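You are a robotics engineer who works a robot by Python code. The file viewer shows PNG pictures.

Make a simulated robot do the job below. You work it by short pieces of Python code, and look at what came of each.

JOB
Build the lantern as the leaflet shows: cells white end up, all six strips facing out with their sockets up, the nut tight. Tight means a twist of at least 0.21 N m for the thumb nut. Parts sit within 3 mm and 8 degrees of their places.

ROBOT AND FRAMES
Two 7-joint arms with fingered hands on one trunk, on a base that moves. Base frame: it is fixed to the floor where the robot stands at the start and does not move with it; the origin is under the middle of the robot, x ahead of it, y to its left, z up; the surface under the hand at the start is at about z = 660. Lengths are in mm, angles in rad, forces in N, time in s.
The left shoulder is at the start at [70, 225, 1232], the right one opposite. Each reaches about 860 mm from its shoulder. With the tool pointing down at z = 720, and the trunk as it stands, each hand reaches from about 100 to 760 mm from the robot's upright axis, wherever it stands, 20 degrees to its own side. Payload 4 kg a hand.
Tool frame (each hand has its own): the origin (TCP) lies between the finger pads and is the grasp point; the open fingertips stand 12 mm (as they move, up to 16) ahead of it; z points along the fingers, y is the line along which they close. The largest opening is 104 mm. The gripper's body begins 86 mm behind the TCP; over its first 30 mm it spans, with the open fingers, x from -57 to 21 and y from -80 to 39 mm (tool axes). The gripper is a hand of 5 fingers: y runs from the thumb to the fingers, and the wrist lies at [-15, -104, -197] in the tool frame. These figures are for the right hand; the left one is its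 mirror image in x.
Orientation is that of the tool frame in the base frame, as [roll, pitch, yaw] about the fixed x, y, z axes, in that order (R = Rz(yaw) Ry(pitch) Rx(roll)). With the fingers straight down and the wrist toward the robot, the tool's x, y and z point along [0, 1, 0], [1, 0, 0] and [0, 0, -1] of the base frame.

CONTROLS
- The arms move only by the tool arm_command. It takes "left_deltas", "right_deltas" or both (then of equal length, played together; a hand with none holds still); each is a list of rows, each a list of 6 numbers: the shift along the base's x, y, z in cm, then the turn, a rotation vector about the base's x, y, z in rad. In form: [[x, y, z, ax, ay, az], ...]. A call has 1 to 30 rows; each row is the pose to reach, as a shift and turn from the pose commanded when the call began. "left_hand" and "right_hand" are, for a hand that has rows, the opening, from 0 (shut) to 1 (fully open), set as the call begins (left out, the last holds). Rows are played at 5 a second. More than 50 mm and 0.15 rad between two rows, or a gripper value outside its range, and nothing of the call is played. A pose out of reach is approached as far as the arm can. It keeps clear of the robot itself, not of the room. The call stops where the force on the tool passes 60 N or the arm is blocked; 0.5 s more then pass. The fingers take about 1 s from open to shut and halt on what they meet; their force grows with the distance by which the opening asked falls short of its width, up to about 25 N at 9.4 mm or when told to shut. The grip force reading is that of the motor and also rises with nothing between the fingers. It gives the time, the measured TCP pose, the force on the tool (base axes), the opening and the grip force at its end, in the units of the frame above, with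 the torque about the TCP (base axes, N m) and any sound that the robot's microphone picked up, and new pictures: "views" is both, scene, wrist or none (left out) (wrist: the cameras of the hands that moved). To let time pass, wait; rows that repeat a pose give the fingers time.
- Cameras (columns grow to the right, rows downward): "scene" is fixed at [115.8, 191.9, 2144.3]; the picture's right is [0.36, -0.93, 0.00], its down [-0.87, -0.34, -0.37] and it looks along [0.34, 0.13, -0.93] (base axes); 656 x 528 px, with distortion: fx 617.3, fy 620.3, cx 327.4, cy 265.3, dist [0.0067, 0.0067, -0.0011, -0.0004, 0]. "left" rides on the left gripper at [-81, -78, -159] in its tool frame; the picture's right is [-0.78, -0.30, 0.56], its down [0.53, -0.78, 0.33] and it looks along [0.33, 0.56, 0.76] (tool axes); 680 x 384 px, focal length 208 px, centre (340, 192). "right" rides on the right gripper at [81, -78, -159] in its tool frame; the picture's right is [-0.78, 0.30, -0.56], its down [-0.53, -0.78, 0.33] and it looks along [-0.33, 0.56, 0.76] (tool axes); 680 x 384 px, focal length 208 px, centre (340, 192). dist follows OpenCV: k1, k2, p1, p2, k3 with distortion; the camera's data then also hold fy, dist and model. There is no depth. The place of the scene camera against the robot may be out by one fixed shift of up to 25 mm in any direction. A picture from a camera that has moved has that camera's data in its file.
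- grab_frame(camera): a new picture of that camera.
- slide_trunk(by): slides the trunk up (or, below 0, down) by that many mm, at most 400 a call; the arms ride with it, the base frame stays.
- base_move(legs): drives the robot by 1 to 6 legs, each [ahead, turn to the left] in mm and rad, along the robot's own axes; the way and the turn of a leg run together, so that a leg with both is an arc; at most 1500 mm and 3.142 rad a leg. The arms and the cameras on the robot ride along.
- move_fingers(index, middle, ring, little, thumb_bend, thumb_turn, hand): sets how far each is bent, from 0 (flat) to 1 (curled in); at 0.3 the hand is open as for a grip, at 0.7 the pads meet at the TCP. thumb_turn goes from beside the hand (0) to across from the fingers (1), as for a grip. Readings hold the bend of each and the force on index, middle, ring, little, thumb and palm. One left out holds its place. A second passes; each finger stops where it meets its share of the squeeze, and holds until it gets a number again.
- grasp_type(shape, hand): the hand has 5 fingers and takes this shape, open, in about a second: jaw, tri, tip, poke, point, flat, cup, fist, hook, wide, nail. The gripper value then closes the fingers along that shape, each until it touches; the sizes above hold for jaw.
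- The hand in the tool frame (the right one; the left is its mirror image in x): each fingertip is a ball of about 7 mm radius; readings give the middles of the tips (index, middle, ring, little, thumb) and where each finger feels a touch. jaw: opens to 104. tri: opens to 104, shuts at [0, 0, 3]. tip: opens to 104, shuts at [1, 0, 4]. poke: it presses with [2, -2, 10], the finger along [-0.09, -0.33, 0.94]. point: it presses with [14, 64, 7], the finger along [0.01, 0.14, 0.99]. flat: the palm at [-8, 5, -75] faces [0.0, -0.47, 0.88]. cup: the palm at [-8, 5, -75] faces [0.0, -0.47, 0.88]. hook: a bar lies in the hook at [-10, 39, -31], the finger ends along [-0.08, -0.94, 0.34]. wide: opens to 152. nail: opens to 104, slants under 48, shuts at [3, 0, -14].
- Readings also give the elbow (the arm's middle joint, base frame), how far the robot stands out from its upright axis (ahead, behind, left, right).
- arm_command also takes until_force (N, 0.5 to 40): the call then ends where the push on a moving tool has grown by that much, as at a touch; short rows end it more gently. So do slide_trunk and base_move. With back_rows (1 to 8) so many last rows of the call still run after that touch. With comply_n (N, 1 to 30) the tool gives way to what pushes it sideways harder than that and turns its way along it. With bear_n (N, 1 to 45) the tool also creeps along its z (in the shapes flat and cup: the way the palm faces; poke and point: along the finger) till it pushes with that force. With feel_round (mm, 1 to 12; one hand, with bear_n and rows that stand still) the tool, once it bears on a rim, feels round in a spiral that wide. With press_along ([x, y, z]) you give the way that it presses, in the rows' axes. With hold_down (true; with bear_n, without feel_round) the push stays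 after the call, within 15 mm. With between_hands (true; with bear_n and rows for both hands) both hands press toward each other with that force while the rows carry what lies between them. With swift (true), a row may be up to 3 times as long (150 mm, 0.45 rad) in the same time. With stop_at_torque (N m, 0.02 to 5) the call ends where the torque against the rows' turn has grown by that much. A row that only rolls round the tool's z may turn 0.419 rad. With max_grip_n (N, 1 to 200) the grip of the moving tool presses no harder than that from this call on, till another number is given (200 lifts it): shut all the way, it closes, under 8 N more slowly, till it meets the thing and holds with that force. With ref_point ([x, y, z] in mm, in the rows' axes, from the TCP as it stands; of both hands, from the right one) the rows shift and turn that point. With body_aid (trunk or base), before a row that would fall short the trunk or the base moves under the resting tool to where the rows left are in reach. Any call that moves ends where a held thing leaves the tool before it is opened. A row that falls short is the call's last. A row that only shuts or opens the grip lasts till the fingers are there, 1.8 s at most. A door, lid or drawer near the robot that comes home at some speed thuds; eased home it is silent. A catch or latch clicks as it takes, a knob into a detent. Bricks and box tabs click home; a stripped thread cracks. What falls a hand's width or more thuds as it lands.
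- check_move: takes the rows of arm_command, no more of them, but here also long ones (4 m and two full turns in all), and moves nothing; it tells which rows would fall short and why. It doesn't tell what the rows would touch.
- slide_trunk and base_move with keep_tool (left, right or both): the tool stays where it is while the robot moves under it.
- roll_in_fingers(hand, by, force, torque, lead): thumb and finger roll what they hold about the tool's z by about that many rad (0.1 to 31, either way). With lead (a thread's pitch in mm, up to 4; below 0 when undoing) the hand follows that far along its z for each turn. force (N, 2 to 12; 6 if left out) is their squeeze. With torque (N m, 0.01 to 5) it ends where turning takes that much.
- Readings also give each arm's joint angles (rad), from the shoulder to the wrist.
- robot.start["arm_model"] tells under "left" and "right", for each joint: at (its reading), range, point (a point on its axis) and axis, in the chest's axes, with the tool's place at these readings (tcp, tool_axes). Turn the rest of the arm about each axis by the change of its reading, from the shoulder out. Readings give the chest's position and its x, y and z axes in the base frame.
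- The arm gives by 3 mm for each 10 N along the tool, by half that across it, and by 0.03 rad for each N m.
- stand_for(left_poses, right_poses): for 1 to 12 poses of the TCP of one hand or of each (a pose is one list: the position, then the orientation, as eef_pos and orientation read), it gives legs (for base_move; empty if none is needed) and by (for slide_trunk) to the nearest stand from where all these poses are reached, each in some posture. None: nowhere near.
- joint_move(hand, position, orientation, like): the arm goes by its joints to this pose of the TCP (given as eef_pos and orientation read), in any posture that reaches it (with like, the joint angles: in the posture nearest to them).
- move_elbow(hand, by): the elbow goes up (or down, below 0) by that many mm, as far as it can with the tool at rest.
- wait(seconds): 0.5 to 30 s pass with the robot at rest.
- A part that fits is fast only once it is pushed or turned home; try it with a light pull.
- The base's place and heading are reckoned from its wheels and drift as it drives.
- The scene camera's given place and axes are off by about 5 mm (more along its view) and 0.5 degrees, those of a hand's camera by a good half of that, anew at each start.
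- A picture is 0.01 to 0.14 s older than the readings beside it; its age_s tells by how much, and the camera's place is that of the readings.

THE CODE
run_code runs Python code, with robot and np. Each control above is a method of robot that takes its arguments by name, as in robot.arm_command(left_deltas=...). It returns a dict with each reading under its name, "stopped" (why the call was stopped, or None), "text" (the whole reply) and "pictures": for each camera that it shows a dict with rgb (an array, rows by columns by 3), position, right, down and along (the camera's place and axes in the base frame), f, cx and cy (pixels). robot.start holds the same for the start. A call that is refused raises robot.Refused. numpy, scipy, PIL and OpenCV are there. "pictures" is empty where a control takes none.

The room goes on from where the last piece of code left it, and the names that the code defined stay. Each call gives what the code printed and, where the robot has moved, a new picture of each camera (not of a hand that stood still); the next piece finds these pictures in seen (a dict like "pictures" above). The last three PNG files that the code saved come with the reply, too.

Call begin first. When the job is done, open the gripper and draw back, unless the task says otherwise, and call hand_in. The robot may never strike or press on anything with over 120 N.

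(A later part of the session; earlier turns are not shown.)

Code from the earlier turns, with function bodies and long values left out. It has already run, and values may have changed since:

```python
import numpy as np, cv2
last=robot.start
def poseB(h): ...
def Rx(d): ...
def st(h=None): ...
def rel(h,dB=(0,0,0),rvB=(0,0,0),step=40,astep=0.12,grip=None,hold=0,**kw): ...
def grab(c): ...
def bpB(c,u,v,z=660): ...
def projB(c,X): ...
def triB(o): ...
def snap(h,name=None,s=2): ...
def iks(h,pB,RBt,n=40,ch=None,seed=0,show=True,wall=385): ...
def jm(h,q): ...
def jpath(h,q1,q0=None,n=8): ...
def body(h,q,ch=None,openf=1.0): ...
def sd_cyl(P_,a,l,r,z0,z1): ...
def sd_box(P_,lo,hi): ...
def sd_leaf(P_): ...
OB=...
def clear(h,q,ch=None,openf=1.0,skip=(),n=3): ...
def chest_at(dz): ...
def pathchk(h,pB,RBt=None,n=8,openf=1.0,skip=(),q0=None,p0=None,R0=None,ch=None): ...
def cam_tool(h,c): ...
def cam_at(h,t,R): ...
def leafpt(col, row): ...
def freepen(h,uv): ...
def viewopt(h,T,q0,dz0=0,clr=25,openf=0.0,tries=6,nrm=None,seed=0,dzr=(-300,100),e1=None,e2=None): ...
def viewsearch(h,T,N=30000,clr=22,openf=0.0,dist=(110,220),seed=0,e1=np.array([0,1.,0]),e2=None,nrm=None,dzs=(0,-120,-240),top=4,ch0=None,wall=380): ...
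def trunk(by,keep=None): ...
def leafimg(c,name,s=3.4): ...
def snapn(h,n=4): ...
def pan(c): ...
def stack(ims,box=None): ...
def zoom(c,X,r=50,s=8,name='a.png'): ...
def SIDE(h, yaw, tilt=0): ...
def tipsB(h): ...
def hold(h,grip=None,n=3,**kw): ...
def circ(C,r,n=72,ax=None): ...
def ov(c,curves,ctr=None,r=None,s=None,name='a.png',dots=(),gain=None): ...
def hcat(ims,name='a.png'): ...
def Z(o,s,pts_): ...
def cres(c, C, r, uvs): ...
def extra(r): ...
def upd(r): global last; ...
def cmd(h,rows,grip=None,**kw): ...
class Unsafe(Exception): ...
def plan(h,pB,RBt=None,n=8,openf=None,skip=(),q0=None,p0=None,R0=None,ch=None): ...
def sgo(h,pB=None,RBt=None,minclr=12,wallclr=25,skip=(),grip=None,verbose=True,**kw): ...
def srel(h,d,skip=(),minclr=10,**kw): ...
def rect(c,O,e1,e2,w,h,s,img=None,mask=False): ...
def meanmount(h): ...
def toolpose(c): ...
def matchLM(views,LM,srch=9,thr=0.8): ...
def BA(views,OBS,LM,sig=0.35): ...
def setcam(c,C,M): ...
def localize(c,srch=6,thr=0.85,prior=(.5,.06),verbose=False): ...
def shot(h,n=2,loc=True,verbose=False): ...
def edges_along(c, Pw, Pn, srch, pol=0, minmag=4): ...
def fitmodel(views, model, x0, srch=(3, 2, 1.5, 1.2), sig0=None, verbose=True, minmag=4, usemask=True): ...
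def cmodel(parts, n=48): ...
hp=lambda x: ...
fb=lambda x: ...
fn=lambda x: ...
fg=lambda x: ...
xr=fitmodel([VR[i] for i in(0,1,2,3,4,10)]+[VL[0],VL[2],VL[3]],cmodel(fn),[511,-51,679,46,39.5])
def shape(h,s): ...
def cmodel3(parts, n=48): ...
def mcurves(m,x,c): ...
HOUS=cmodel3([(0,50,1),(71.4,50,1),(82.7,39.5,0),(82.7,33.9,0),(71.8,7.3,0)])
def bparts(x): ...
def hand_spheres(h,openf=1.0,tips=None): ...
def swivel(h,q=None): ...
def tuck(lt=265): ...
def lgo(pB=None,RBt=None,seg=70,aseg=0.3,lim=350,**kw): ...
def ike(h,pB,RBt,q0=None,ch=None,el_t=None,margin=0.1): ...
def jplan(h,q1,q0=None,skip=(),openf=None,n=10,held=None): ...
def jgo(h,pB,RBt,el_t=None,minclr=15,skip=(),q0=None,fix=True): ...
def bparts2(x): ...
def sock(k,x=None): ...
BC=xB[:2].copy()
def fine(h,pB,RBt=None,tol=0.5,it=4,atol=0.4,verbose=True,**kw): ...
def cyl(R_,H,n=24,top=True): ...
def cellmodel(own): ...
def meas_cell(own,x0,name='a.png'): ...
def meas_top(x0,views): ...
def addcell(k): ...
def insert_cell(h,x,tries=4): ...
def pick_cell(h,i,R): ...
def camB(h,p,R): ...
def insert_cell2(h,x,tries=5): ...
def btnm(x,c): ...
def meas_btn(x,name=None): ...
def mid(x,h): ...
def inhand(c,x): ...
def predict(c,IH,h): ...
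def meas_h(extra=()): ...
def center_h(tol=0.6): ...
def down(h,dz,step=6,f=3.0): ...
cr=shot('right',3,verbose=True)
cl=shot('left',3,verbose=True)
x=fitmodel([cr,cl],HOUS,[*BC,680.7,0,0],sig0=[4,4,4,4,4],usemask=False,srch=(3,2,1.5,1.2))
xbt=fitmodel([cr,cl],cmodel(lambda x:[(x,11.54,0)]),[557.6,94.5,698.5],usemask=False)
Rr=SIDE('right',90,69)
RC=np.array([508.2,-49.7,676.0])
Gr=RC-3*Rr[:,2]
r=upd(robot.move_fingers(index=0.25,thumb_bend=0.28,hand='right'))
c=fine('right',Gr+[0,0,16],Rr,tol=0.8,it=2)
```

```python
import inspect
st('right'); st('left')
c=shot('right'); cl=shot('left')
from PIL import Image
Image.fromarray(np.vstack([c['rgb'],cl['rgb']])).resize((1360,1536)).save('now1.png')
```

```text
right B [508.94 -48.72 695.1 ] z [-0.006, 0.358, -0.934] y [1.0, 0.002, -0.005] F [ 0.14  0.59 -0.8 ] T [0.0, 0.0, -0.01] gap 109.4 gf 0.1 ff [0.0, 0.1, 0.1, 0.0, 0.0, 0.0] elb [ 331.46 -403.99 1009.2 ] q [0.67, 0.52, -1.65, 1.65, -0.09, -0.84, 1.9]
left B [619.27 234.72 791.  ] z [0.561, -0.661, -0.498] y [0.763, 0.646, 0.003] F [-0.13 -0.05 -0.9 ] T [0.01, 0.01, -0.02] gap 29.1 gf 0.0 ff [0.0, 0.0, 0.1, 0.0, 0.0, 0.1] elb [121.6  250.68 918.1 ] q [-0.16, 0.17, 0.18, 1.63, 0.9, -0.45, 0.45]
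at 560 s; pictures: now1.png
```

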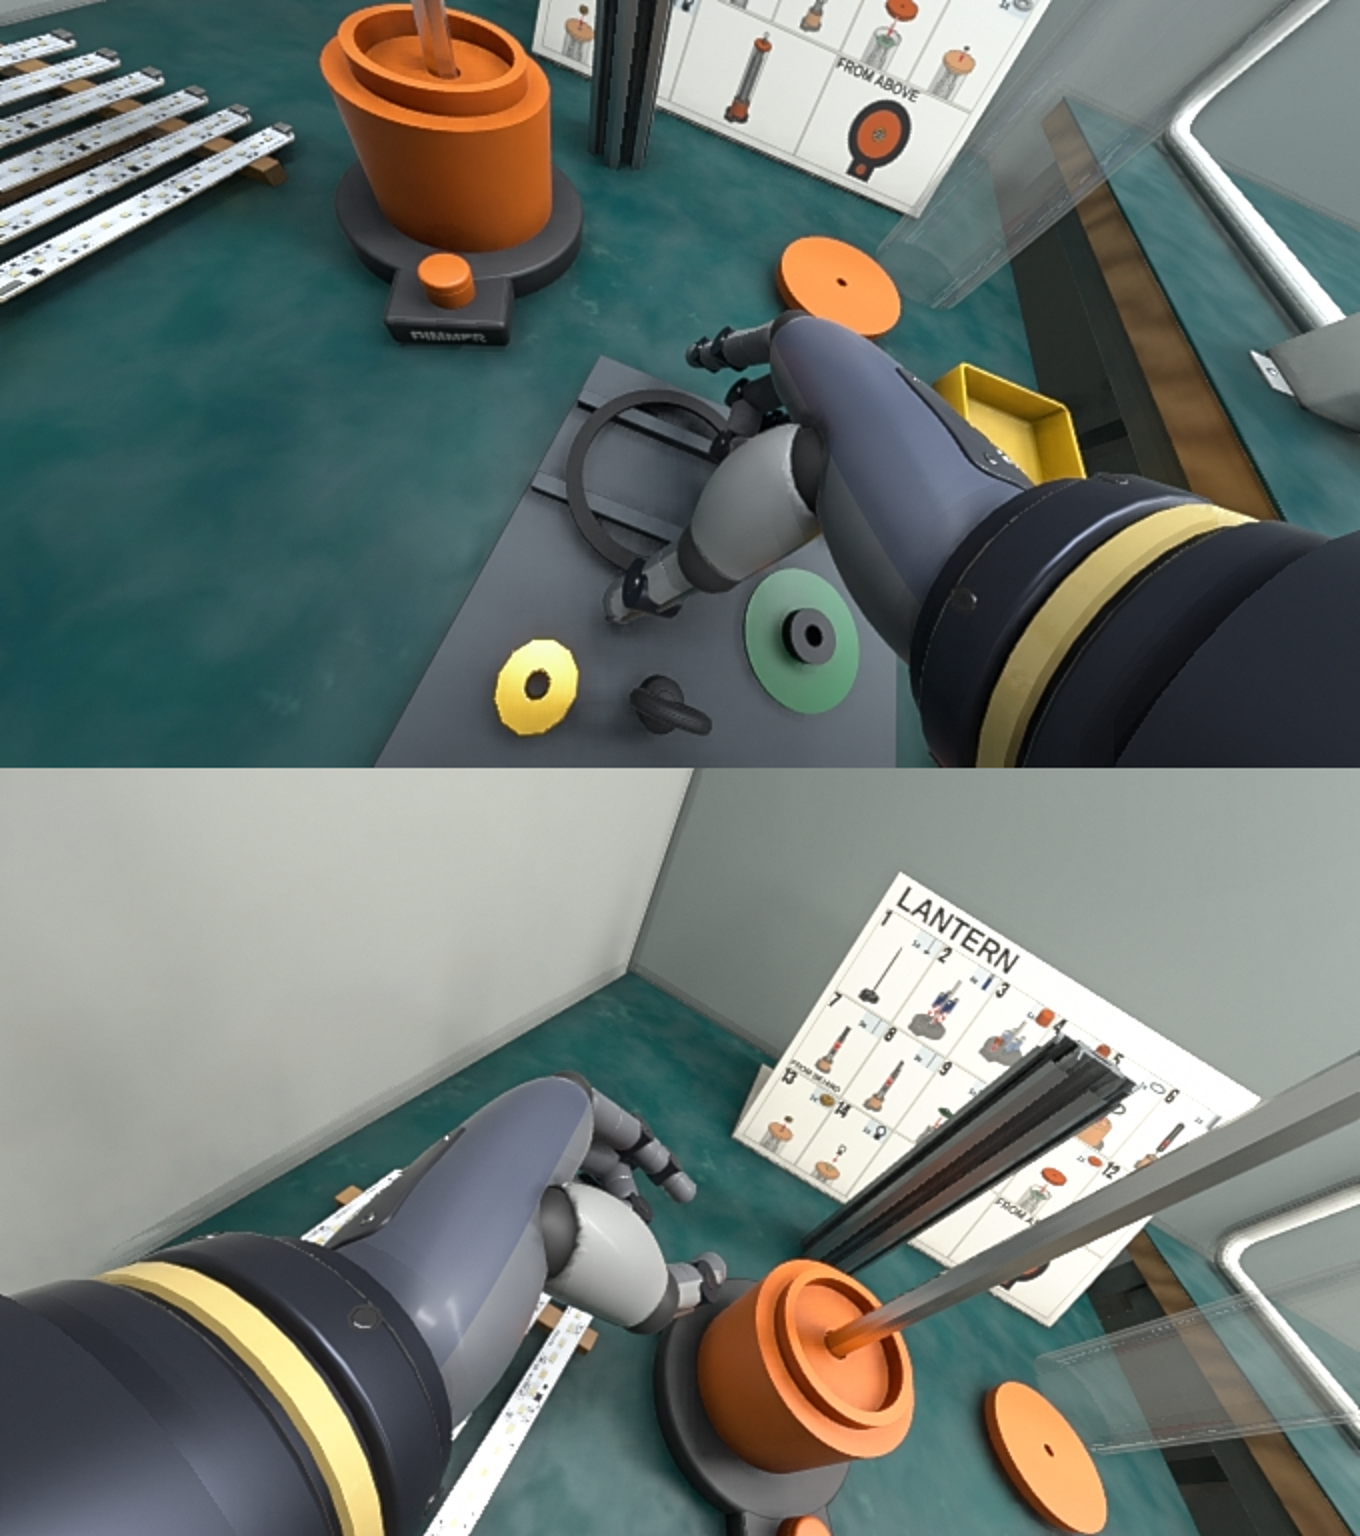

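```python
print(np.round(tipsB('right'),1))
print(Gr, RC); print(np.round(Rr,3))
print(np.round(c['tool'][0],2)); print(np.round(c['tool'][1],3))
print(last.keys())
print(OB.keys())
for k in OB: print(k, OB[k])
```

```text
[[ 571.5  -42.3  696.3]
 [ 505.5  -74.2  736.2]
 [ 501.8  -90.4  738.8]
 [ 500.6 -104.4  739.9]
 [ 447.8  -48.3  694.7]]
[508.2  -50.78 678.8 ] [508.2 -49.7 676. ]
[[ 0.    1.    0.  ]
 [ 0.93 -0.    0.36]
 [ 0.36  0.   -0.93]]
[508.31 -50.41 695.28]
[[ 0.    1.   -0.01]
 [ 0.93  0.    0.36]
 [ 0.36 -0.01 -0.93]]
dict_keys(['stopped', 'text', 'clock', 'left_eef_pos', 'left_orientation', 'left_ft_force', 'left_wrist_torque', 'left_finger_gap', 'left_finger_force', 'left_shape', 'left_bend', 'left_finger forces', 'left_fingertips', 'left_joint angles', 'left_elbow', 'right_eef_pos', 'right_orientation', 'right_ft_force', 'right_wrist_torque', 'right_finger_gap', 'right_finger_force', 'right_shape', 'right_bend', 'right_finger forces', 'right_fingertips', 'right_joint angles', 'right_elbow', 'trunk travel left (down, up)', 'robot x, y, heading', 'stands out', 'chest position', 'chest axes', 'pictures', 'arm_model', "right joints allow a turn about the tool's z of", 'left_mean force', 'right_mean force', "left joints allow a turn about the tool's z of", 'right hand out of reach, approached as far as the arm can', 'left hand out of reach, approached as far as the arm can', 'the left forearm leant on something, up to 32 N', 'the left forearm leant on something, up to 19 N', 'stops so far', 'stopped in leg 1', 'the left forearm leant on something, up to 7 N', 'stopped in row 3 (right hand)', 'stopped in row 6 (right hand)', 'stopped in row 18 (right hand)', 'stopped in row 19 (right hand)', 'stopped in row 5 (left hand)', 'stopped in row 21 (left hand)', 'stopped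 in row 20 (left hand)', 'stopped in row 16 (right hand)', 'stopped in row 5 (right hand)'])
dict_keys(['table', 'wall', 'back', 'leaf', 'bench2', 'bottle', 'jbox', 'psu', 'tray', 'tube', 'core', 'strips', 'cap', 'rod', 'base', 'btn', 'lant'])
table <function <lambda> at 0x7ff94b3d1bc0>
wall <function <lambda> at 0x7ff94b3d3920>
back <function <lambda> at 0x7ff94b3d19e0>
leaf <function sd_leaf at 0x7ff94b3d1c60>
bench2 <function <lambda> at 0x7ff94b3d1a80>
bottle <function <lambda> at 0x7ff94af6a840>
jbox <function <lambda> at 0x7ff94b3d1300>
psu <function <lambda> at 0x7ff94b3d2020>
tray <function <lambda> at 0x7ff94b3d1f80>
tube <function <lambda> at 0x7ff94b3e60c0>
core <function <lambda> at 0x7ff94b3d20c0>
strips <function <lambda> at 0x7ff94b3d2480>
cap <function <lambda> at 0x7ff94b3d2520>
rod <function <lambda> at 0x7ff94af6aa20>
base <function <lambda> at 0x7ff94afb2a20>
btn <function <lambda> at 0x7ff94afb3b00>
lant <function <lambda> at 0x7ff94afb0400>
at 560 s; pictures: none, as the robot has not moved
```

```python
Gr=RC+[0,0,0.5]-Rr@np.array([3,0,3.])
print(Gr)
p=c['tool'][0]
rel('right',[Gr[0]-p[0],Gr[1]-p[1],0],step=5,hold=1)
down('right',p[2]-Gr[2]-0.5,step=5,f=2.5)
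c=fine('right',Gr,Rr,tol=0.5,it=2)
print(np.round(tipsB('right'),1))
r=hold('right',0.0,n=10,max_grip_n=4)
st('right');print(last['right_fingertips'],last['right_bend'])
print(r['text'])
c=shot('right')
ov(c,[circ(xr[:3],48)],name='r1.png',r=110)
```

```text
[508.2  -53.58 678.23]
Traceback (most recent call last):
  File "code119", line 5, in <module>
    down('right',p[2]-Gr[2]-0.5,step=5,f=2.5)
    ~~~~^^^^^^^^^^^^^^^^^^^^^^^^^^^^^^^^^^^^^
  File "code112", line 10, in down
    if e>3 or w[0][0]<10 or any(x[0]<25 for x in w if x[1] in('wall','bottle','psu')):raise Unsafe(str((e,w[:3])))
                                                                                      ^^^^^^^^^^^^^^^^^^^^^^^^^^^^
Unsafe: (np.float64(2.3543577703584634e-05), [(1, 'table', 20, 1.0), (72, 'psu', 64, 0.67), (84, 'cap', 26, 1.0)])
at 560 s; pictures: scene, right
```

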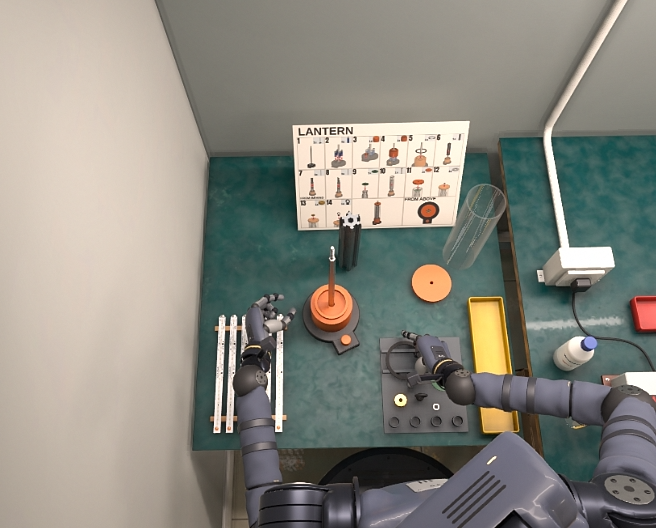

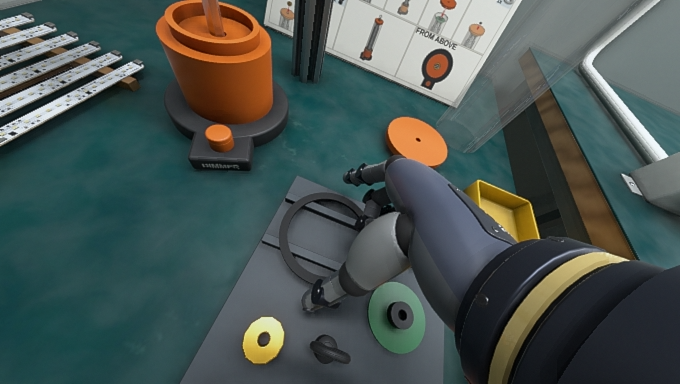

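```python
c=shot('right');p=c['tool'][0]
r=rel('right',[0,0,-(p[2]-Gr[2]-0.5)],step=5,until_force=2.5)
print(r['stopped'])
c=fine('right',Gr,Rr,tol=0.5,it=2)
print(np.round(tipsB('right'),1))
r=hold('right',0.0,n=10,max_grip_n=4)
st('right');print(last['right_fingertips'],last['right_bend'])
print(r['text'])
c=shot('right')
ov(c,[circ(xr[:3],48)],name='r1.png',r=110)
```

```text
None
 fine [ 0.57  1.25 -0.36] [ 0.01 -0.3  -0.03] 17
 fine [ 0.06 -0.63  0.54] [-0.01  0.15 -0.03] 16
 fine [-0.23  0.53  0.31] [-0.    0.2  -0.01] 16
[[ 573.   -47.   678.9]
 [ 504.7  -78.5  718.9]
 [ 500.9  -94.7  721.5]
 [ 499.8 -108.8  722.5]
 [ 447.4  -52.5  677. ]]
right B [508.58 -53.   677.9 ] z [0.001, 0.36, -0.933] y [1.0, 0.001, 0.001] F [ 0.11 -0.26  2.4 ] T [0.01, -0.02, -0.01] gap 91.8 gf 4.6 ff [4.4, 0.0, 0.0, 0.1, 4.3, 0.0] elb [ 328.7  -403.61 1000.8 ] q [0.65, 0.5, -1.66, 1.59, -0.13, -0.8, 1.94]
[[2.2, 55.5, 4.1], [-9.2, -3.4, -55.0], [-24.6, -6.6, -61.9], [-37.1, -7.0, -67.2], [-1.4, -51.8, 2.6]] [0.32, 0.98, 1.0, 1.0, 0.37, 0.99]
clock: 565.8
left_eef_pos: [483.0, 453.1, 791.0]
left_orientation: [3.136, 1.049, 2.659]
left_ft_force: [-0.5, 0.0, 0.8]
left_mean force: [0.06, -0.09, -0.03]
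left_wrist_torque: [0.01, 0.01, 0.01]
left_finger_gap: 29.1
left_finger_force: 0.2
left_shape: tip
left_bend: [0.59, 0.93, 0.95, 0.96, 0.58, 1.0]
left_finger forces: [0.1, 0.1, 0.0, 0.1, 0.0, 0.0]
left_fingertips: [[0.0, 20.9, 4.9], [9.3, -4.4, -46.6], [25.1, -7.6, -54.7], [36.2, -8.6, -61.9], [-0.2, -21.9, 2.6]]
left_joint angles: [-0.161, 0.171, 0.182, 1.627, 0.902, -0.454, 0.45]
left_elbow: [16.9, 278.1, 918.1]
right_eef_pos: [490.4, 144.8, 677.9]
right_orientation: [3.14, -0.368, 1.963]
right_ft_force: [0.2, -0.2, 2.4]
right_mean force: [0.07, 0.18, 0.81]
right_wrist_torque: [0.02, -0.01, -0.01]
right_finger_gap: 91.8
right_finger_force: 4.6
right_shape: tip
right_bend: [0.32, 0.98, 1.0, 1.0, 0.37, 0.99]
right_finger forces: [4.4, 0.0, 0.0, 0.1, 4.3, 0.0]
right_fingertips: [[2.2, 55.5, 4.1], [-9.2, -3.4, -55.0], [-24.6, -6.6, -61.9], [-37.1, -7.0, -67.2], [-1.4, -51.8, 2.6]]
right_touch: [[3.1, 47.9, -1.2], -, -, -, [0.6, -46.3, 1.2]]
right_joint angles: [0.649, 0.503, -1.665, 1.593, -0.134, -0.805, 1.941]
right_elbow: [457.7, -247.9, 1000.8]
right joints allow a turn about the tool's z of: [2.618, -5.934]
trunk travel left (down, up): [-736.0, 204.0]
robot x, y, heading: [88.3, 2.5, 0.382]
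stands out: [566.0, 270.0, 397.0, 435.0]
chest position: [88.6, 0.2, 1240.9]
chest axes: [[0.9274, 0.374, 0.0001], [-0.374, 0.9274, 0.0], [-0.0001, 0.0, 1.0]]
stops so far: 1
at 566 s; pictures: scene, right, r1.png
```

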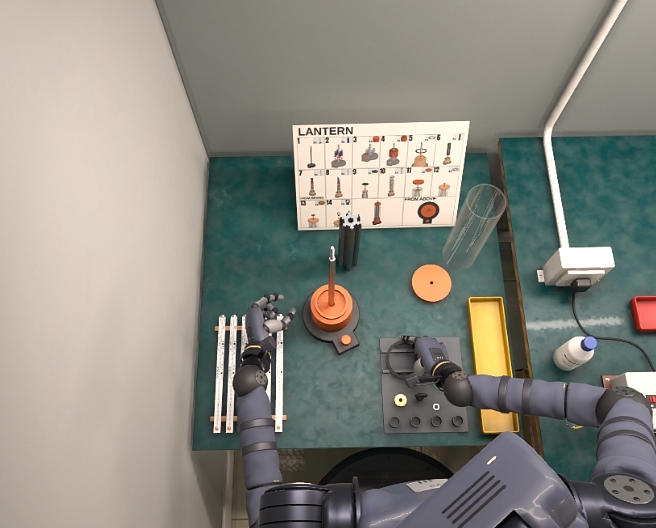

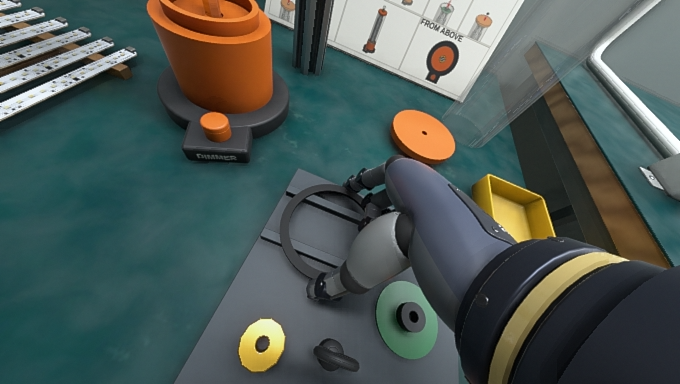

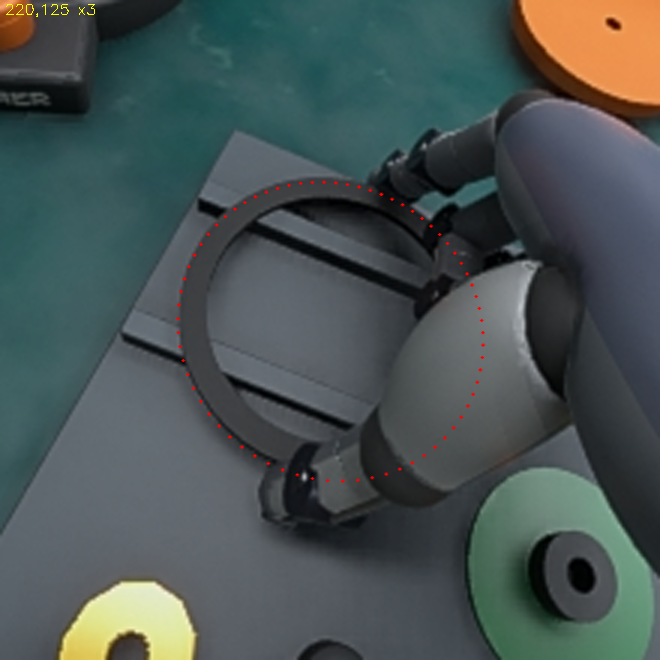

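```python
def touch(h,r=None):
    r=r or last
    t=[l for l in r['text'].split('\n') if l.startswith(h+'_touch')]
    print(t, 'gap',r[h+'_finger_gap'],'ff',r[h+'_finger forces'], 'tips',r[h+'_fingertips'][0],r[h+'_fingertips'][4])
RING=cmodel3([(0,48.0,0),(0,40.2,0)])
r=rel('right',[0,0,8],step=4,hold=2);touch('right',r)
c=shot('right')
x=fitmodel([c],RING,[509.5,-50,687.4,0,0],sig0=[3,3,3,5,5])
p,R=c['tool'];print('in tool',R.T@(x[:3]-p))
for k in range(3):
    r=upd(robot.wait(seconds=5));touch('right',r)
    c=shot('right');x=fitmodel([c],RING,x,sig0=[3,3,3,5,5]);p,R=c['tool'];print('in tool',R.T@(x[:3]-p))
ov(c,mcurves(RING,x,c),name='r1.png',r=110)
```

```text
['right_touch: [[3.0, 49.2, -0.3], -, -, -, [0.0, -45.9, 0.9]]'] gap 91.8 ff [3.9, 0.0, 0.0, 0.0, 4.1, 0.0] tips [2.2, 55.5, 4.1] [-1.4, -51.8, 2.6]
fit [509.9  -49.04 688.57  -0.28   0.89] n [49] med 0.14
in tool [ 5.19  0.64 -1.02]
['right_touch: [[2.4, 45.9, 0.8], -, -, -, [0.2, -47.8, 0.9]]'] gap 91.4 ff [5.0, 0.0, 0.1, 0.1, 5.3, 0.0] tips [1.3, 52.0, 4.1] [-0.9, -54.3, 1.9]
fit [507.04 -49.26 689.49  -1.11   3.19] n [49] med 0.11
in tool [ 5.51 -2.1  -2.06]
['right_touch: [[3.3, 47.9, 1.4], -, -, -, [0.8, -46.5, 1.5]]'] gap 92.7 ff [4.6, 0.0, 0.1, 0.1, 4.8, 0.0] tips [0.6, 54.1, 3.0] [-1.0, -51.8, 3.1]
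fit [509.67 -48.45 687.66  -1.53   1.18] n [48] med 0.09
in tool [5.63 0.53 0.03]
['right_touch: [[2.7, 48.7, -0.9], -, -, -, [1.0, -44.5, 2.2]]'] gap 92.7 ff [3.8, 0.0, 0.1, 0.0, 4.0, 0.0] tips [1.4, 55.6, 3.9] [-1.2, -50.8, 2.8]
fit [510.67 -48.13 687.44  -2.11   0.57] n [48] med 0.11
in tool [5.82 1.52 0.32]
at 582 s; pictures: scene, right, r1.png
```

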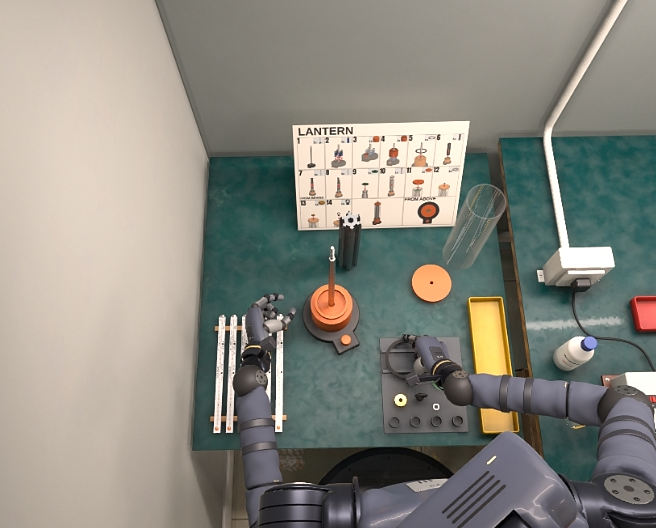

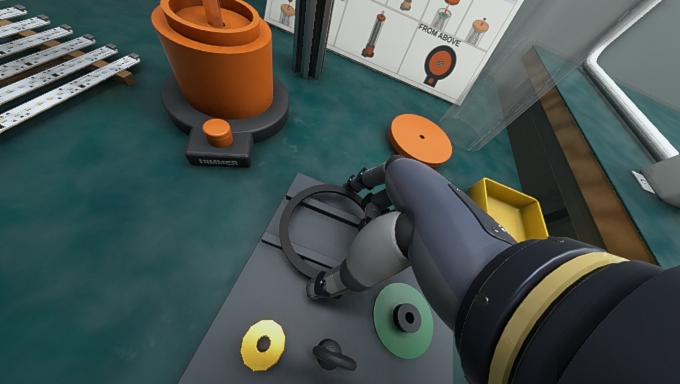

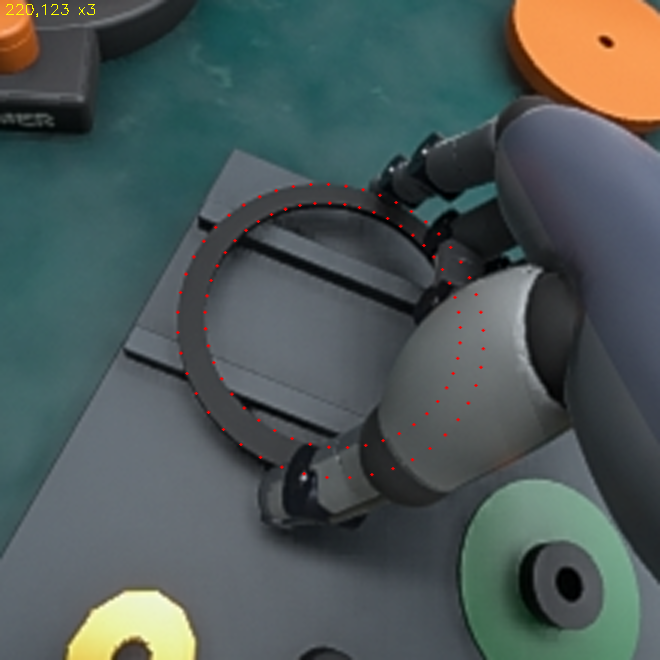

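```python
r=rel('right',[0,0,-8],step=4,hold=1,until_force=2)
r=hold('right',1.0,n=4);touch('right',r)
print(r['right_bend'])
c=shot('right')
x=fitmodel([c],RING,[510,-48.5,679.4,0,0],sig0=[3,3,.3,.5,.5])
xr2=x.copy()
Gr=np.array([x[0],x[1],677.0])-Rr@np.array([0.8,0.8,3.])
c=fine('right',Gr,Rr,tol=0.5,it=2)
r=hold('right',0.86,n=6,max_grip_n=200);touch('right',r)
r=upd(robot.wait(seconds=1));touch('right',r)
```

```text
>> stopped in row 3 (right hand): the force on the tool changed by as much as was asked; the commanded pose now lies on the row's line, as far along as the tool got
[] gap 99.0 ff [0.0, 0.0, 0.0, 0.1, 0.0, 0.0] tips [0.8, 59.1, 2.0] [0.6, -58.5, 1.5]
[0.3, 0.93, 0.95, 0.97, 0.34, 0.97]
fit [509.2  -48.01 679.44   0.19  -0.14] n [49] med 0.16
 fine [0.18 3.86 0.96] [ 0.05  0.15 -0.03] 16
 fine [ 0.19 -0.59  0.53] [ 0.02  0.19 -0.02] 16
 fine [ 0.03  1.17 -0.65] [ 0.03 -0.28  0.06] 16
['right_touch: [[1.1, 47.7, 1.2], -, -, -, [0.7, -47.7, 1.9]]'] gap 89.5 ff [3.1, 0.0, 0.0, 0.0, 3.1, 0.0] tips [0.5, 53.2, 3.9] [0.5, -53.6, 3.2]
['right_touch: [[1.3, 45.4, 1.9], -, -, -, [1.1, -49.0, 2.0]]'] gap 92.6 ff [8.8, 0.1, 0.0, 0.1, 7.8, 0.1] tips [-0.2, 51.5, 4.6] [0.5, -53.6, 3.2]
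at 593 s; pictures: scene, right
```

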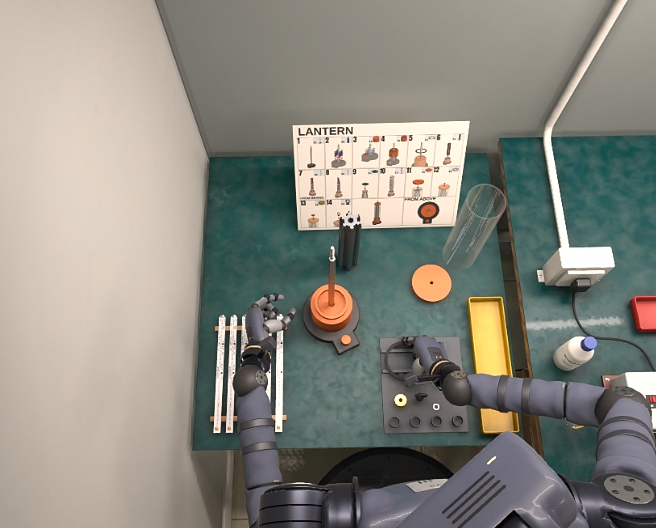

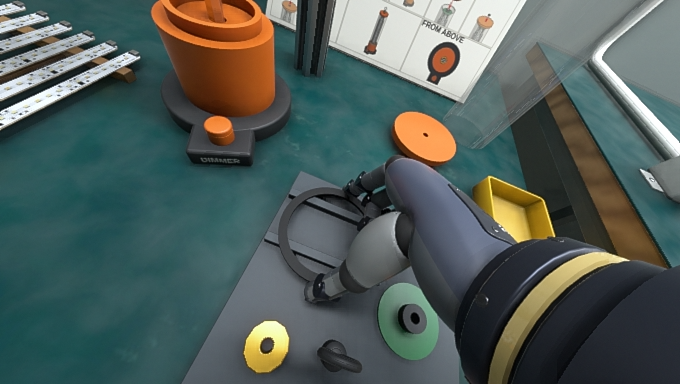

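```python
r=rel('right',[0,0,8],step=4,hold=2);touch('right',r)
c=shot('right')
x=fitmodel([c],RING,[508.5,-48,687.4,0,0],sig0=[3,3,3,5,5])
p,R=c['tool'];print('in tool',R.T@(x[:3]-p))
for k in range(4):
    r=upd(robot.wait(seconds=3));touch('right',r)
    c=shot('right');x=fitmodel([c],RING,x,sig0=[3,3,3,5,5]);p,R=c['tool'];print('in tool',R.T@(x[:3]-p))
ov(c,mcurves(RING,x,c),name='r1.png',r=110)
```

```text
>> stopped in row 4 (right hand): the held thing left the tool; the commanded pose is now the measured one
[] gap 93.4 ff [0.0, 0.0, 0.0, 0.1, 0.0, 0.1] tips [-0.5, 47.3, 5.4] [-0.3, -51.5, 2.4]
fit [505.84 -46.56 702.93 -11.29   5.31] n [28] med 0.19
in tool [  8.42  -2.6  -12.82]
[] gap 93.4 ff [0.1, 0.1, 0.0, 0.0, 0.0, 0.1] tips [-0.5, 47.3, 5.4] [-0.3, -51.5, 2.4]
fit [506.55 -45.34 703.31 -13.67  -0.6 ] n [32] med 0.37
in tool [  9.63  -1.82 -12.74]
[] gap 93.4 ff [0.0, 0.0, 0.0, 0.0, 0.0, 0.0] tips [-0.7, 48.3, 5.1] [-0.3, -51.5, 2.4]
fit [506.01 -45.88 706.15 -14.91  -1.03] n [31] med 0.18
in tool [ 10.11  -2.36 -15.61]
[] gap 93.4 ff [0.0, 0.0, 0.0, 0.0, 0.0, 0.0] tips [0.4, 48.6, 5.7] [-0.3, -51.5, 2.4]
fit [506.62 -44.67 704.69 -19.42  -3.72] n [33] med 0.38
in tool [ 10.74  -1.73 -13.73]
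[] gap 93.4 ff [0.0, 0.0, 0.1, 0.0, 0.1, 0.0] tips [0.4, 48.1, 5.2] [-0.3, -51.5, 2.4]
fit [506.35 -45.19 705.29 -16.36  -1.59] n [33] med 0.34
in tool [ 10.49  -2.03 -14.49]
at 606 s; pictures: scene, right, r1.png
```

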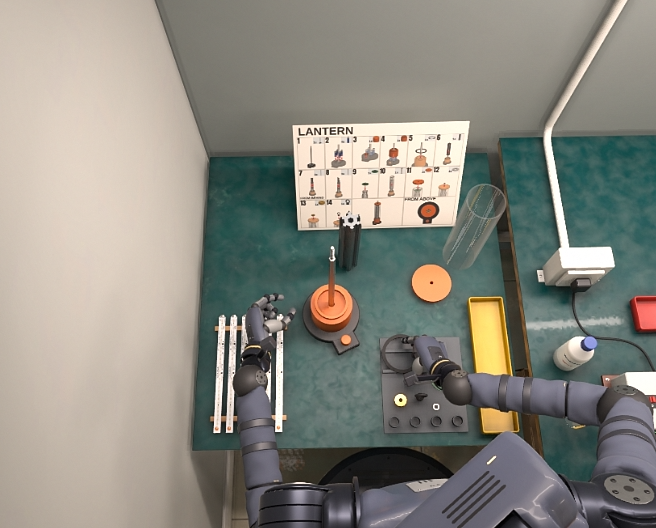

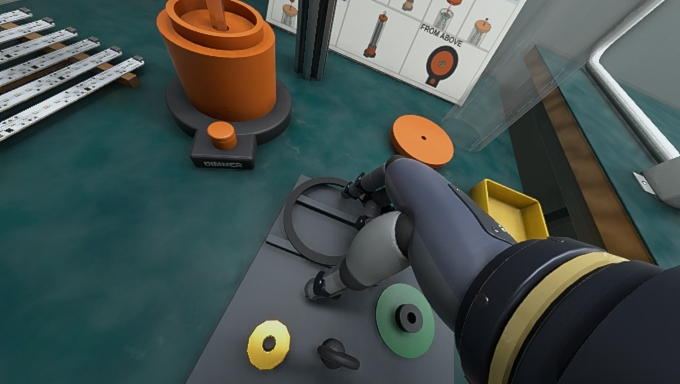

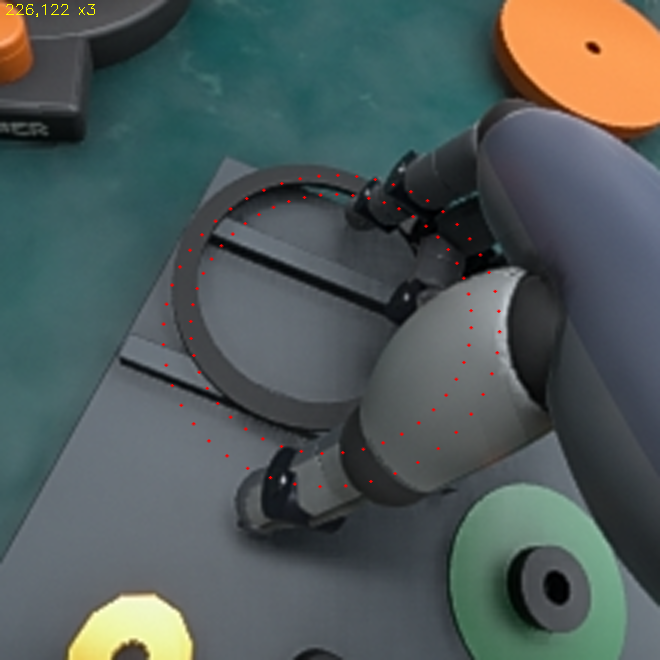

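```python
r=rel('right',[0,0,25],step=10,hold=1)
r=hold('right',1.0,n=3)
c=shot('right')
im=rect(c,[600,30,679.4],[0,-1,0],[-1,0,0],160,160,5)
Image.fromarray(im).save('r2.png')
```

```text
at 614 s; pictures: scene, right, r2.png
```

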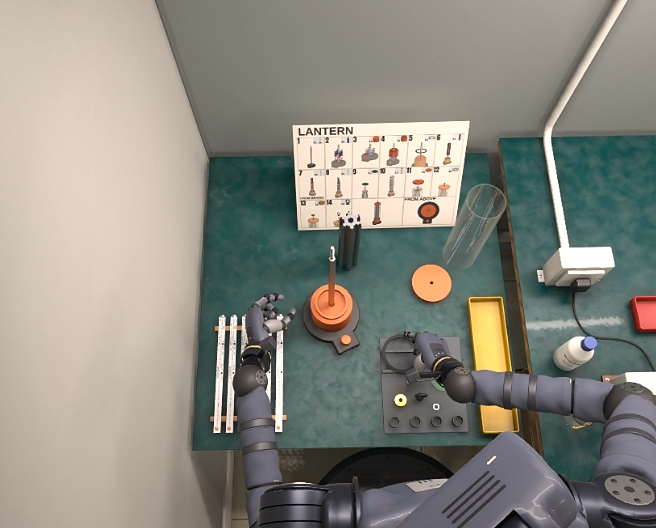

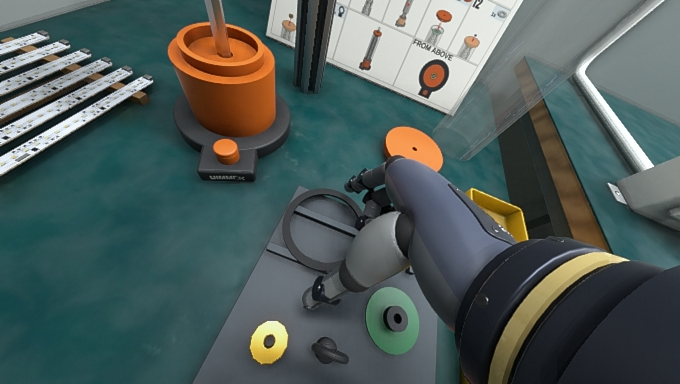

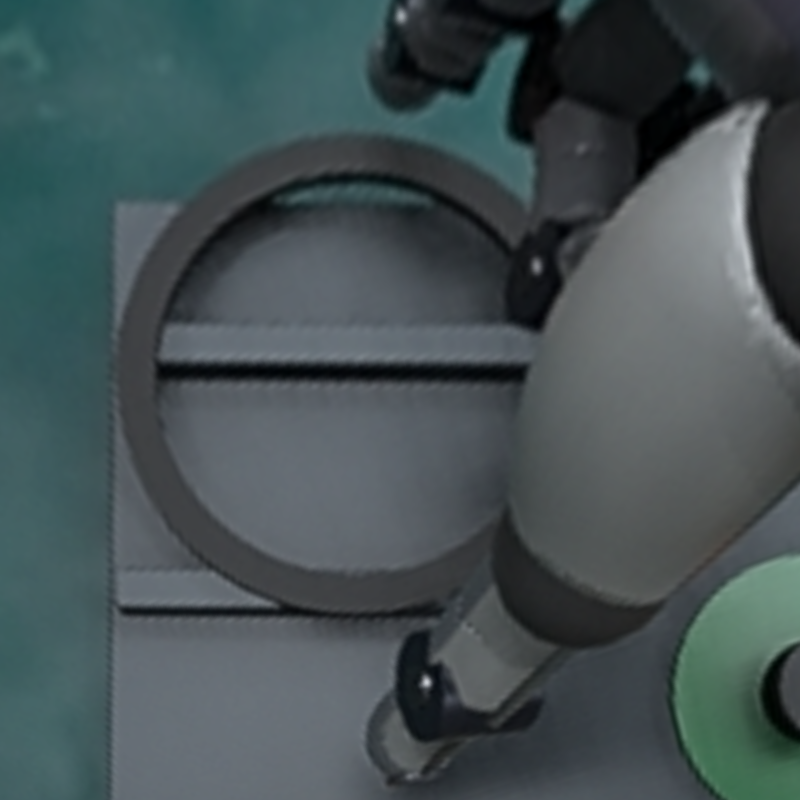

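```python
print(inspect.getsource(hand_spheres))
x=fitmodel([c],RING,[526,-42,679.4,0,0],sig0=[3,3,.3,.5,.5]);xr=x.copy()
print(np.round(hand_spheres('right',0.1)))
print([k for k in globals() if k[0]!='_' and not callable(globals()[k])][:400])
```

```text
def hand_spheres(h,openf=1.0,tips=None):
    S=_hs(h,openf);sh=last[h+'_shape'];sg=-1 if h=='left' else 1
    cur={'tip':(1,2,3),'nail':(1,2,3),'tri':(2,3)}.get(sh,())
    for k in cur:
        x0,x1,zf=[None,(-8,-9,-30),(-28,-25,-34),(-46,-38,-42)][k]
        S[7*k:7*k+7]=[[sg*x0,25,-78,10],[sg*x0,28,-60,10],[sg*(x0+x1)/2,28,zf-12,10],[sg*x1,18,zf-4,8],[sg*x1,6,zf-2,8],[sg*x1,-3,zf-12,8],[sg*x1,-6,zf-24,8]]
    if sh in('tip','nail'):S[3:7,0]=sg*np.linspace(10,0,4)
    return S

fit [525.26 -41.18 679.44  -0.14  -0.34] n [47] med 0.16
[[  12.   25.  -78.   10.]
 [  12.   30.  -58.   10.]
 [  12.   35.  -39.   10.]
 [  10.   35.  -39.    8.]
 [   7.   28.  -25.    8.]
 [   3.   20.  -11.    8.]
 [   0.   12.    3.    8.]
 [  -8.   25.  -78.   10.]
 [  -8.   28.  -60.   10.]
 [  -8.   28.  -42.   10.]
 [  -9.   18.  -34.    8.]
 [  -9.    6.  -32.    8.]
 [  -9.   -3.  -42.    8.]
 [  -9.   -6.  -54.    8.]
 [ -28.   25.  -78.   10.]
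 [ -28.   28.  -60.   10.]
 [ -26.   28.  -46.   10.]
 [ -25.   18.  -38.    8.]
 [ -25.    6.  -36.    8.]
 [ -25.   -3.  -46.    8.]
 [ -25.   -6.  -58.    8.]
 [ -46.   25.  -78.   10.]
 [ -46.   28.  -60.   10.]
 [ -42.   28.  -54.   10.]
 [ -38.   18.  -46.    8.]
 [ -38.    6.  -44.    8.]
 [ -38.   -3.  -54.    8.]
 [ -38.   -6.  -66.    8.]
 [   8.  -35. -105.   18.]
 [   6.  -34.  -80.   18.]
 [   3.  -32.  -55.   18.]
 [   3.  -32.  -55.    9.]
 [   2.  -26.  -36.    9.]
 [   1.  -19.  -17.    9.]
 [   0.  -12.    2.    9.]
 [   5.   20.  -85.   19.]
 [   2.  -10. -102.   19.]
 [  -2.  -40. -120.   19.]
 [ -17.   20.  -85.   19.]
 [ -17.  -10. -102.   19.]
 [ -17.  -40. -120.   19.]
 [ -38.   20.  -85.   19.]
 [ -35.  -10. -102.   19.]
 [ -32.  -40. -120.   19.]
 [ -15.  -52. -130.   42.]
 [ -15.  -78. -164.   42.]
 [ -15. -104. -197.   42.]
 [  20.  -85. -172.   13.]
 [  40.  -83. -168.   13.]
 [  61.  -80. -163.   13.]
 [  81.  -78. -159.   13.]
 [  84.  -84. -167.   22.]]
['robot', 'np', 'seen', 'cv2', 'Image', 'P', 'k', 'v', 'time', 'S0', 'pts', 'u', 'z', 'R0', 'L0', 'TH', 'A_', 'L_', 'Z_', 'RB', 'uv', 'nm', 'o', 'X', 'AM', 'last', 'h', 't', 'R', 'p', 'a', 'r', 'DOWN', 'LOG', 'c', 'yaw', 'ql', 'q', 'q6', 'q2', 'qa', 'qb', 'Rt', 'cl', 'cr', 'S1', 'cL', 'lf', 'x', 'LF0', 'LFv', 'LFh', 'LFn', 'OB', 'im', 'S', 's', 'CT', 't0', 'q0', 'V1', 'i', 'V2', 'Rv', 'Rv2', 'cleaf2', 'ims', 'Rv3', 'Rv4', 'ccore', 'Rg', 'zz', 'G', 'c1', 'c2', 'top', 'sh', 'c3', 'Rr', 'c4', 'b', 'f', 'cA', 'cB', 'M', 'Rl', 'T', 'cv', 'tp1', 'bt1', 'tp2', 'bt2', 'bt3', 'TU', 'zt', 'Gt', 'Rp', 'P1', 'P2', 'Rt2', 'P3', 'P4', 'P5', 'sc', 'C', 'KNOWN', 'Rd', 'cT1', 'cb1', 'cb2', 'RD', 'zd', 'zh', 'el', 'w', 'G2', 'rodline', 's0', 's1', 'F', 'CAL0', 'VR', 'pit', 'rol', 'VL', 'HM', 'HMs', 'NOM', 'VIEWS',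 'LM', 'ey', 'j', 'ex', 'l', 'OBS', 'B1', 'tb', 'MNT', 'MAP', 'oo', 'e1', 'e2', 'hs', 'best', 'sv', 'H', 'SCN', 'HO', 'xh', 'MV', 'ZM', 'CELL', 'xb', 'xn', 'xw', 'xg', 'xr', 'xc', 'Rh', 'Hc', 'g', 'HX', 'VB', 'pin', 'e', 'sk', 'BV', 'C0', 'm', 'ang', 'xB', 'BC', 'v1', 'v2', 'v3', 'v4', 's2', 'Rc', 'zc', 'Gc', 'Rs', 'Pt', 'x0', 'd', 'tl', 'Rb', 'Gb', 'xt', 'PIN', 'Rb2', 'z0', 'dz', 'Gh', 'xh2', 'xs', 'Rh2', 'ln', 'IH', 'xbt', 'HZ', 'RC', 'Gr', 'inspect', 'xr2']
at 614 s; pictures: none, as the robot has not moved
```

```python
S=hand_spheres('right',0.15)
for side in (+1,-1):  # +1: thumb inside (pinch at far rim)
  for tilt in (45,50,55,60,65):
    R=SIDE('right',90,tilt)
    W=S[:,:3]@R.T  # relative to TCP
    rod=np.array([-44*side,0])+(R@[0,0,3.5])[:2]
    up=W[:,2]>-5
    d=np.hypot(W[:,0]-rod[0],W[:,1]-rod[1])-S[:,3]-6
    low=W[:,2]-S[:,3]-(R@[0,0,3.5])[2]
    low[[6,34]]=99
    print(side,tilt,'rod clr',d.min().round(),d.argmin(),'lowest',low.min().round(),low.argmin())
```

```text
1 45 rod clr 12.0 33 lowest -1.0 25
1 50 rod clr 11.0 33 lowest 4.0 25
1 55 rod clr 9.0 30 lowest 6.0 5
1 60 rod clr 5.0 30 lowest 6.0 5
1 65 rod clr 0.0 30 lowest 7.0 5
-1 45 rod clr 7.0 2 lowest -1.0 25
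-1 50 rod clr 3.0 2 lowest 4.0 25
-1 55 rod clr 0.0 2 lowest 6.0 5
-1 60 rod clr -3.0 2 lowest 6.0 5
-1 65 rod clr -6.0 2 lowest 7.0 5
at 614 s; pictures: none, as the robot has not moved
```

```python
Rr=SIDE('right',90,50)
PR=np.array([xr[0]+44.1,xr[1],677.5])
Gr=PR-Rr@np.array([0,0,3.0])
r=rel('right',[0,0,15],grip=0.2)
sgo('right',Gr+[0,0,25],Rr,minclr=8)
c=fine('right',Gr+[0,0,20],Rr,tol=0.7,it=2)
print(last['right_fingertips'],last['right_finger_gap'])
p,R=c['tool'];T=np.array(last['right_fingertips'])@R.T+p;print(T[[0,4]])
ov(c,mcurves(RING,xr,c),name='r1.png',r=110,dots=[T[[0,4]]])
```

```text
right [571.5 -42.5 707.1] elb [ 322. -411. 1003.] [(36, 'table', 34), (67, 'psu', 64)]
 fine [-0.47  0.41 -6.98] [-0.23 -0.26 -0.12] 23
 fine [ 0.3  -0.15  0.99] [0.24 0.32 0.01] 23
 fine [-0.56  0.23  1.04] [-0.26 -0.16 -0.04] 22
[[0.3, 17.1, 4.1], [-8.6, -4.1, -47.0], [-24.9, -7.3, -55.8], [-35.9, -8.1, -61.9], [0.2, -17.2, 2.8]] 20.5
[[587.01 -40.45 695.78]
 [552.71 -41.39 696.8 ]]
at 620 s; pictures: scene, right, r1.png
```

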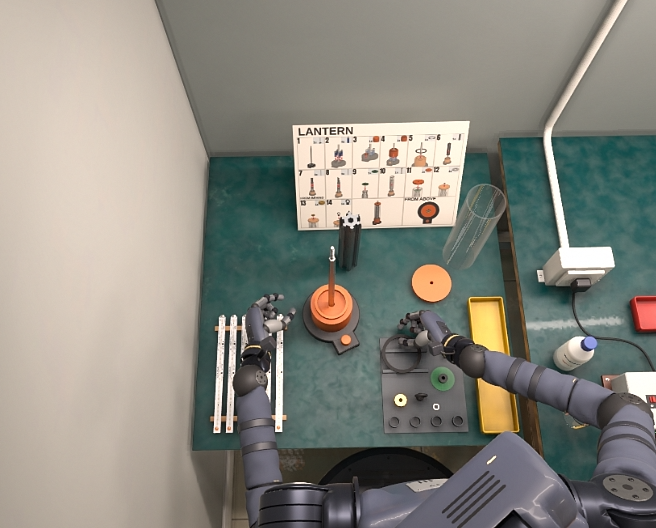

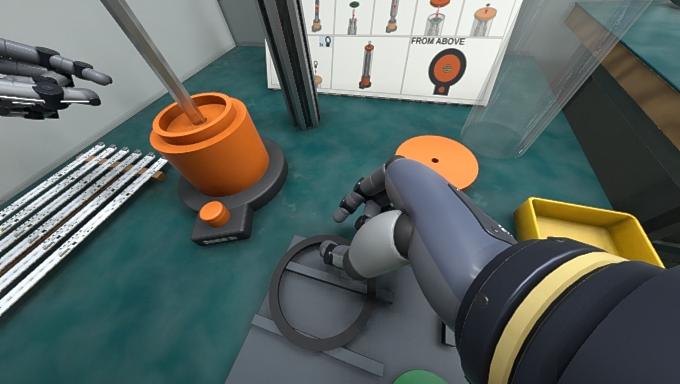

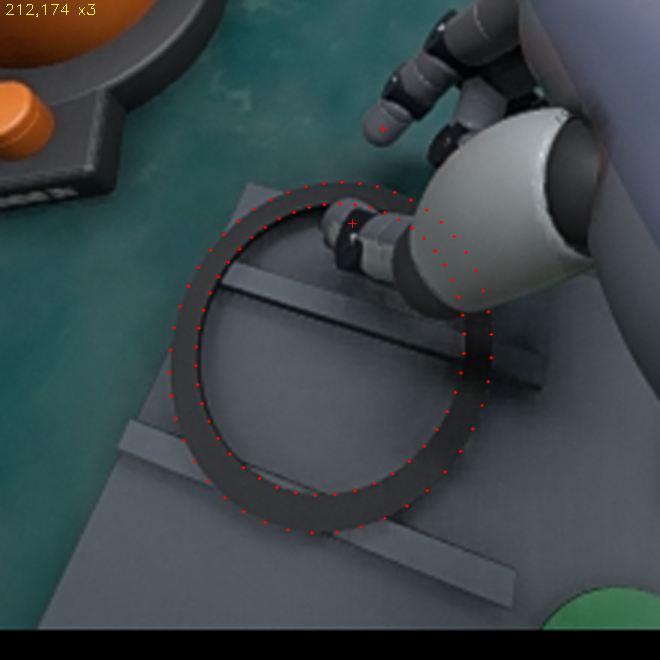

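```python
r=rel('right',[-0.4,-0.3,-18.8],step=5,until_force=2.5);print(r['stopped'])
c=shot('right');p,R=c['tool'];T=np.array(last['right_fingertips'])@R.T+p;print(T[[0,4]])
dz=677.4-T[[0,4],2].mean()
if abs(dz)>0.5: rel('right',[0,0,dz],hold=1)
r=hold('right',0.0,n=6,max_grip_n=9);touch('right',r)
r=rel('right',[0,0,8],step=4,hold=2);touch('right',r)
x=xr+[0,0,8,0,0]
for k in range(3):
    c=shot('right');x=fitmodel([c],RING,x,sig0=[3,3,3,5,5]);p,R=c['tool'];print('in tool',R.T@(x[:3]-p))
    if k<2:r=upd(robot.wait(seconds=4));touch('right',r)
ov(c,mcurves(RING,x,c),name='r1.png',r=110)
```

```text
None
[[586.71 -41.78 677.31]
 [552.41 -42.71 678.35]]
['right_touch: [[0.8, 2.6, 4.0], -, -, -, [0.8, -4.0, 2.9]]'] gap 3.0 ff [8.2, 0.0, 0.1, 0.0, 8.6, 0.0] tips [0.6, 6.8, 4.1] [-0.3, -9.3, 2.9]
['right_touch: [[0.8, 3.2, 3.9], -, -, -, [1.1, -4.5, 2.8]]'] gap 3.0 ff [8.2, 0.0, 0.0, 0.0, 8.5, 0.0] tips [0.6, 6.8, 4.1] [-0.3, -9.3, 2.9]
fit [525.42 -43.57 702.82 -14.88  -0.22] n [32] med 0.16
in tool [  9.77 -44.57  -9.54]
['right_touch: [[0.6, 3.5, 4.5], -, -, -, [1.2, -3.6, 3.3]]'] gap 3.2 ff [8.1, 0.1, 0.0, 0.0, 8.4, 0.1] tips [0.6, 6.8, 4.1] [1.4, -8.8, 2.8]
fit [525.25 -41.77 700.59 -12.32  -1.6 ] n [32] med 0.25
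in tool [  9.65 -44.77  -6.6 ]
['right_touch: [[0.8, 2.7, 4.1], -, -, -, [0.8, -4.3, 3.6]]'] gap 3.2 ff [8.1, 0.1, 0.0, 0.0, 8.4, 0.1] tips [0.6, 6.8, 4.1] [1.4, -8.8, 2.8]
fit [524.95 -41.63 702.56 -14.07  -0.28] n [36] med 0.18
in tool [ 11.   -45.04  -8.01]
at 632 s; pictures: scene, right, r1.png
```

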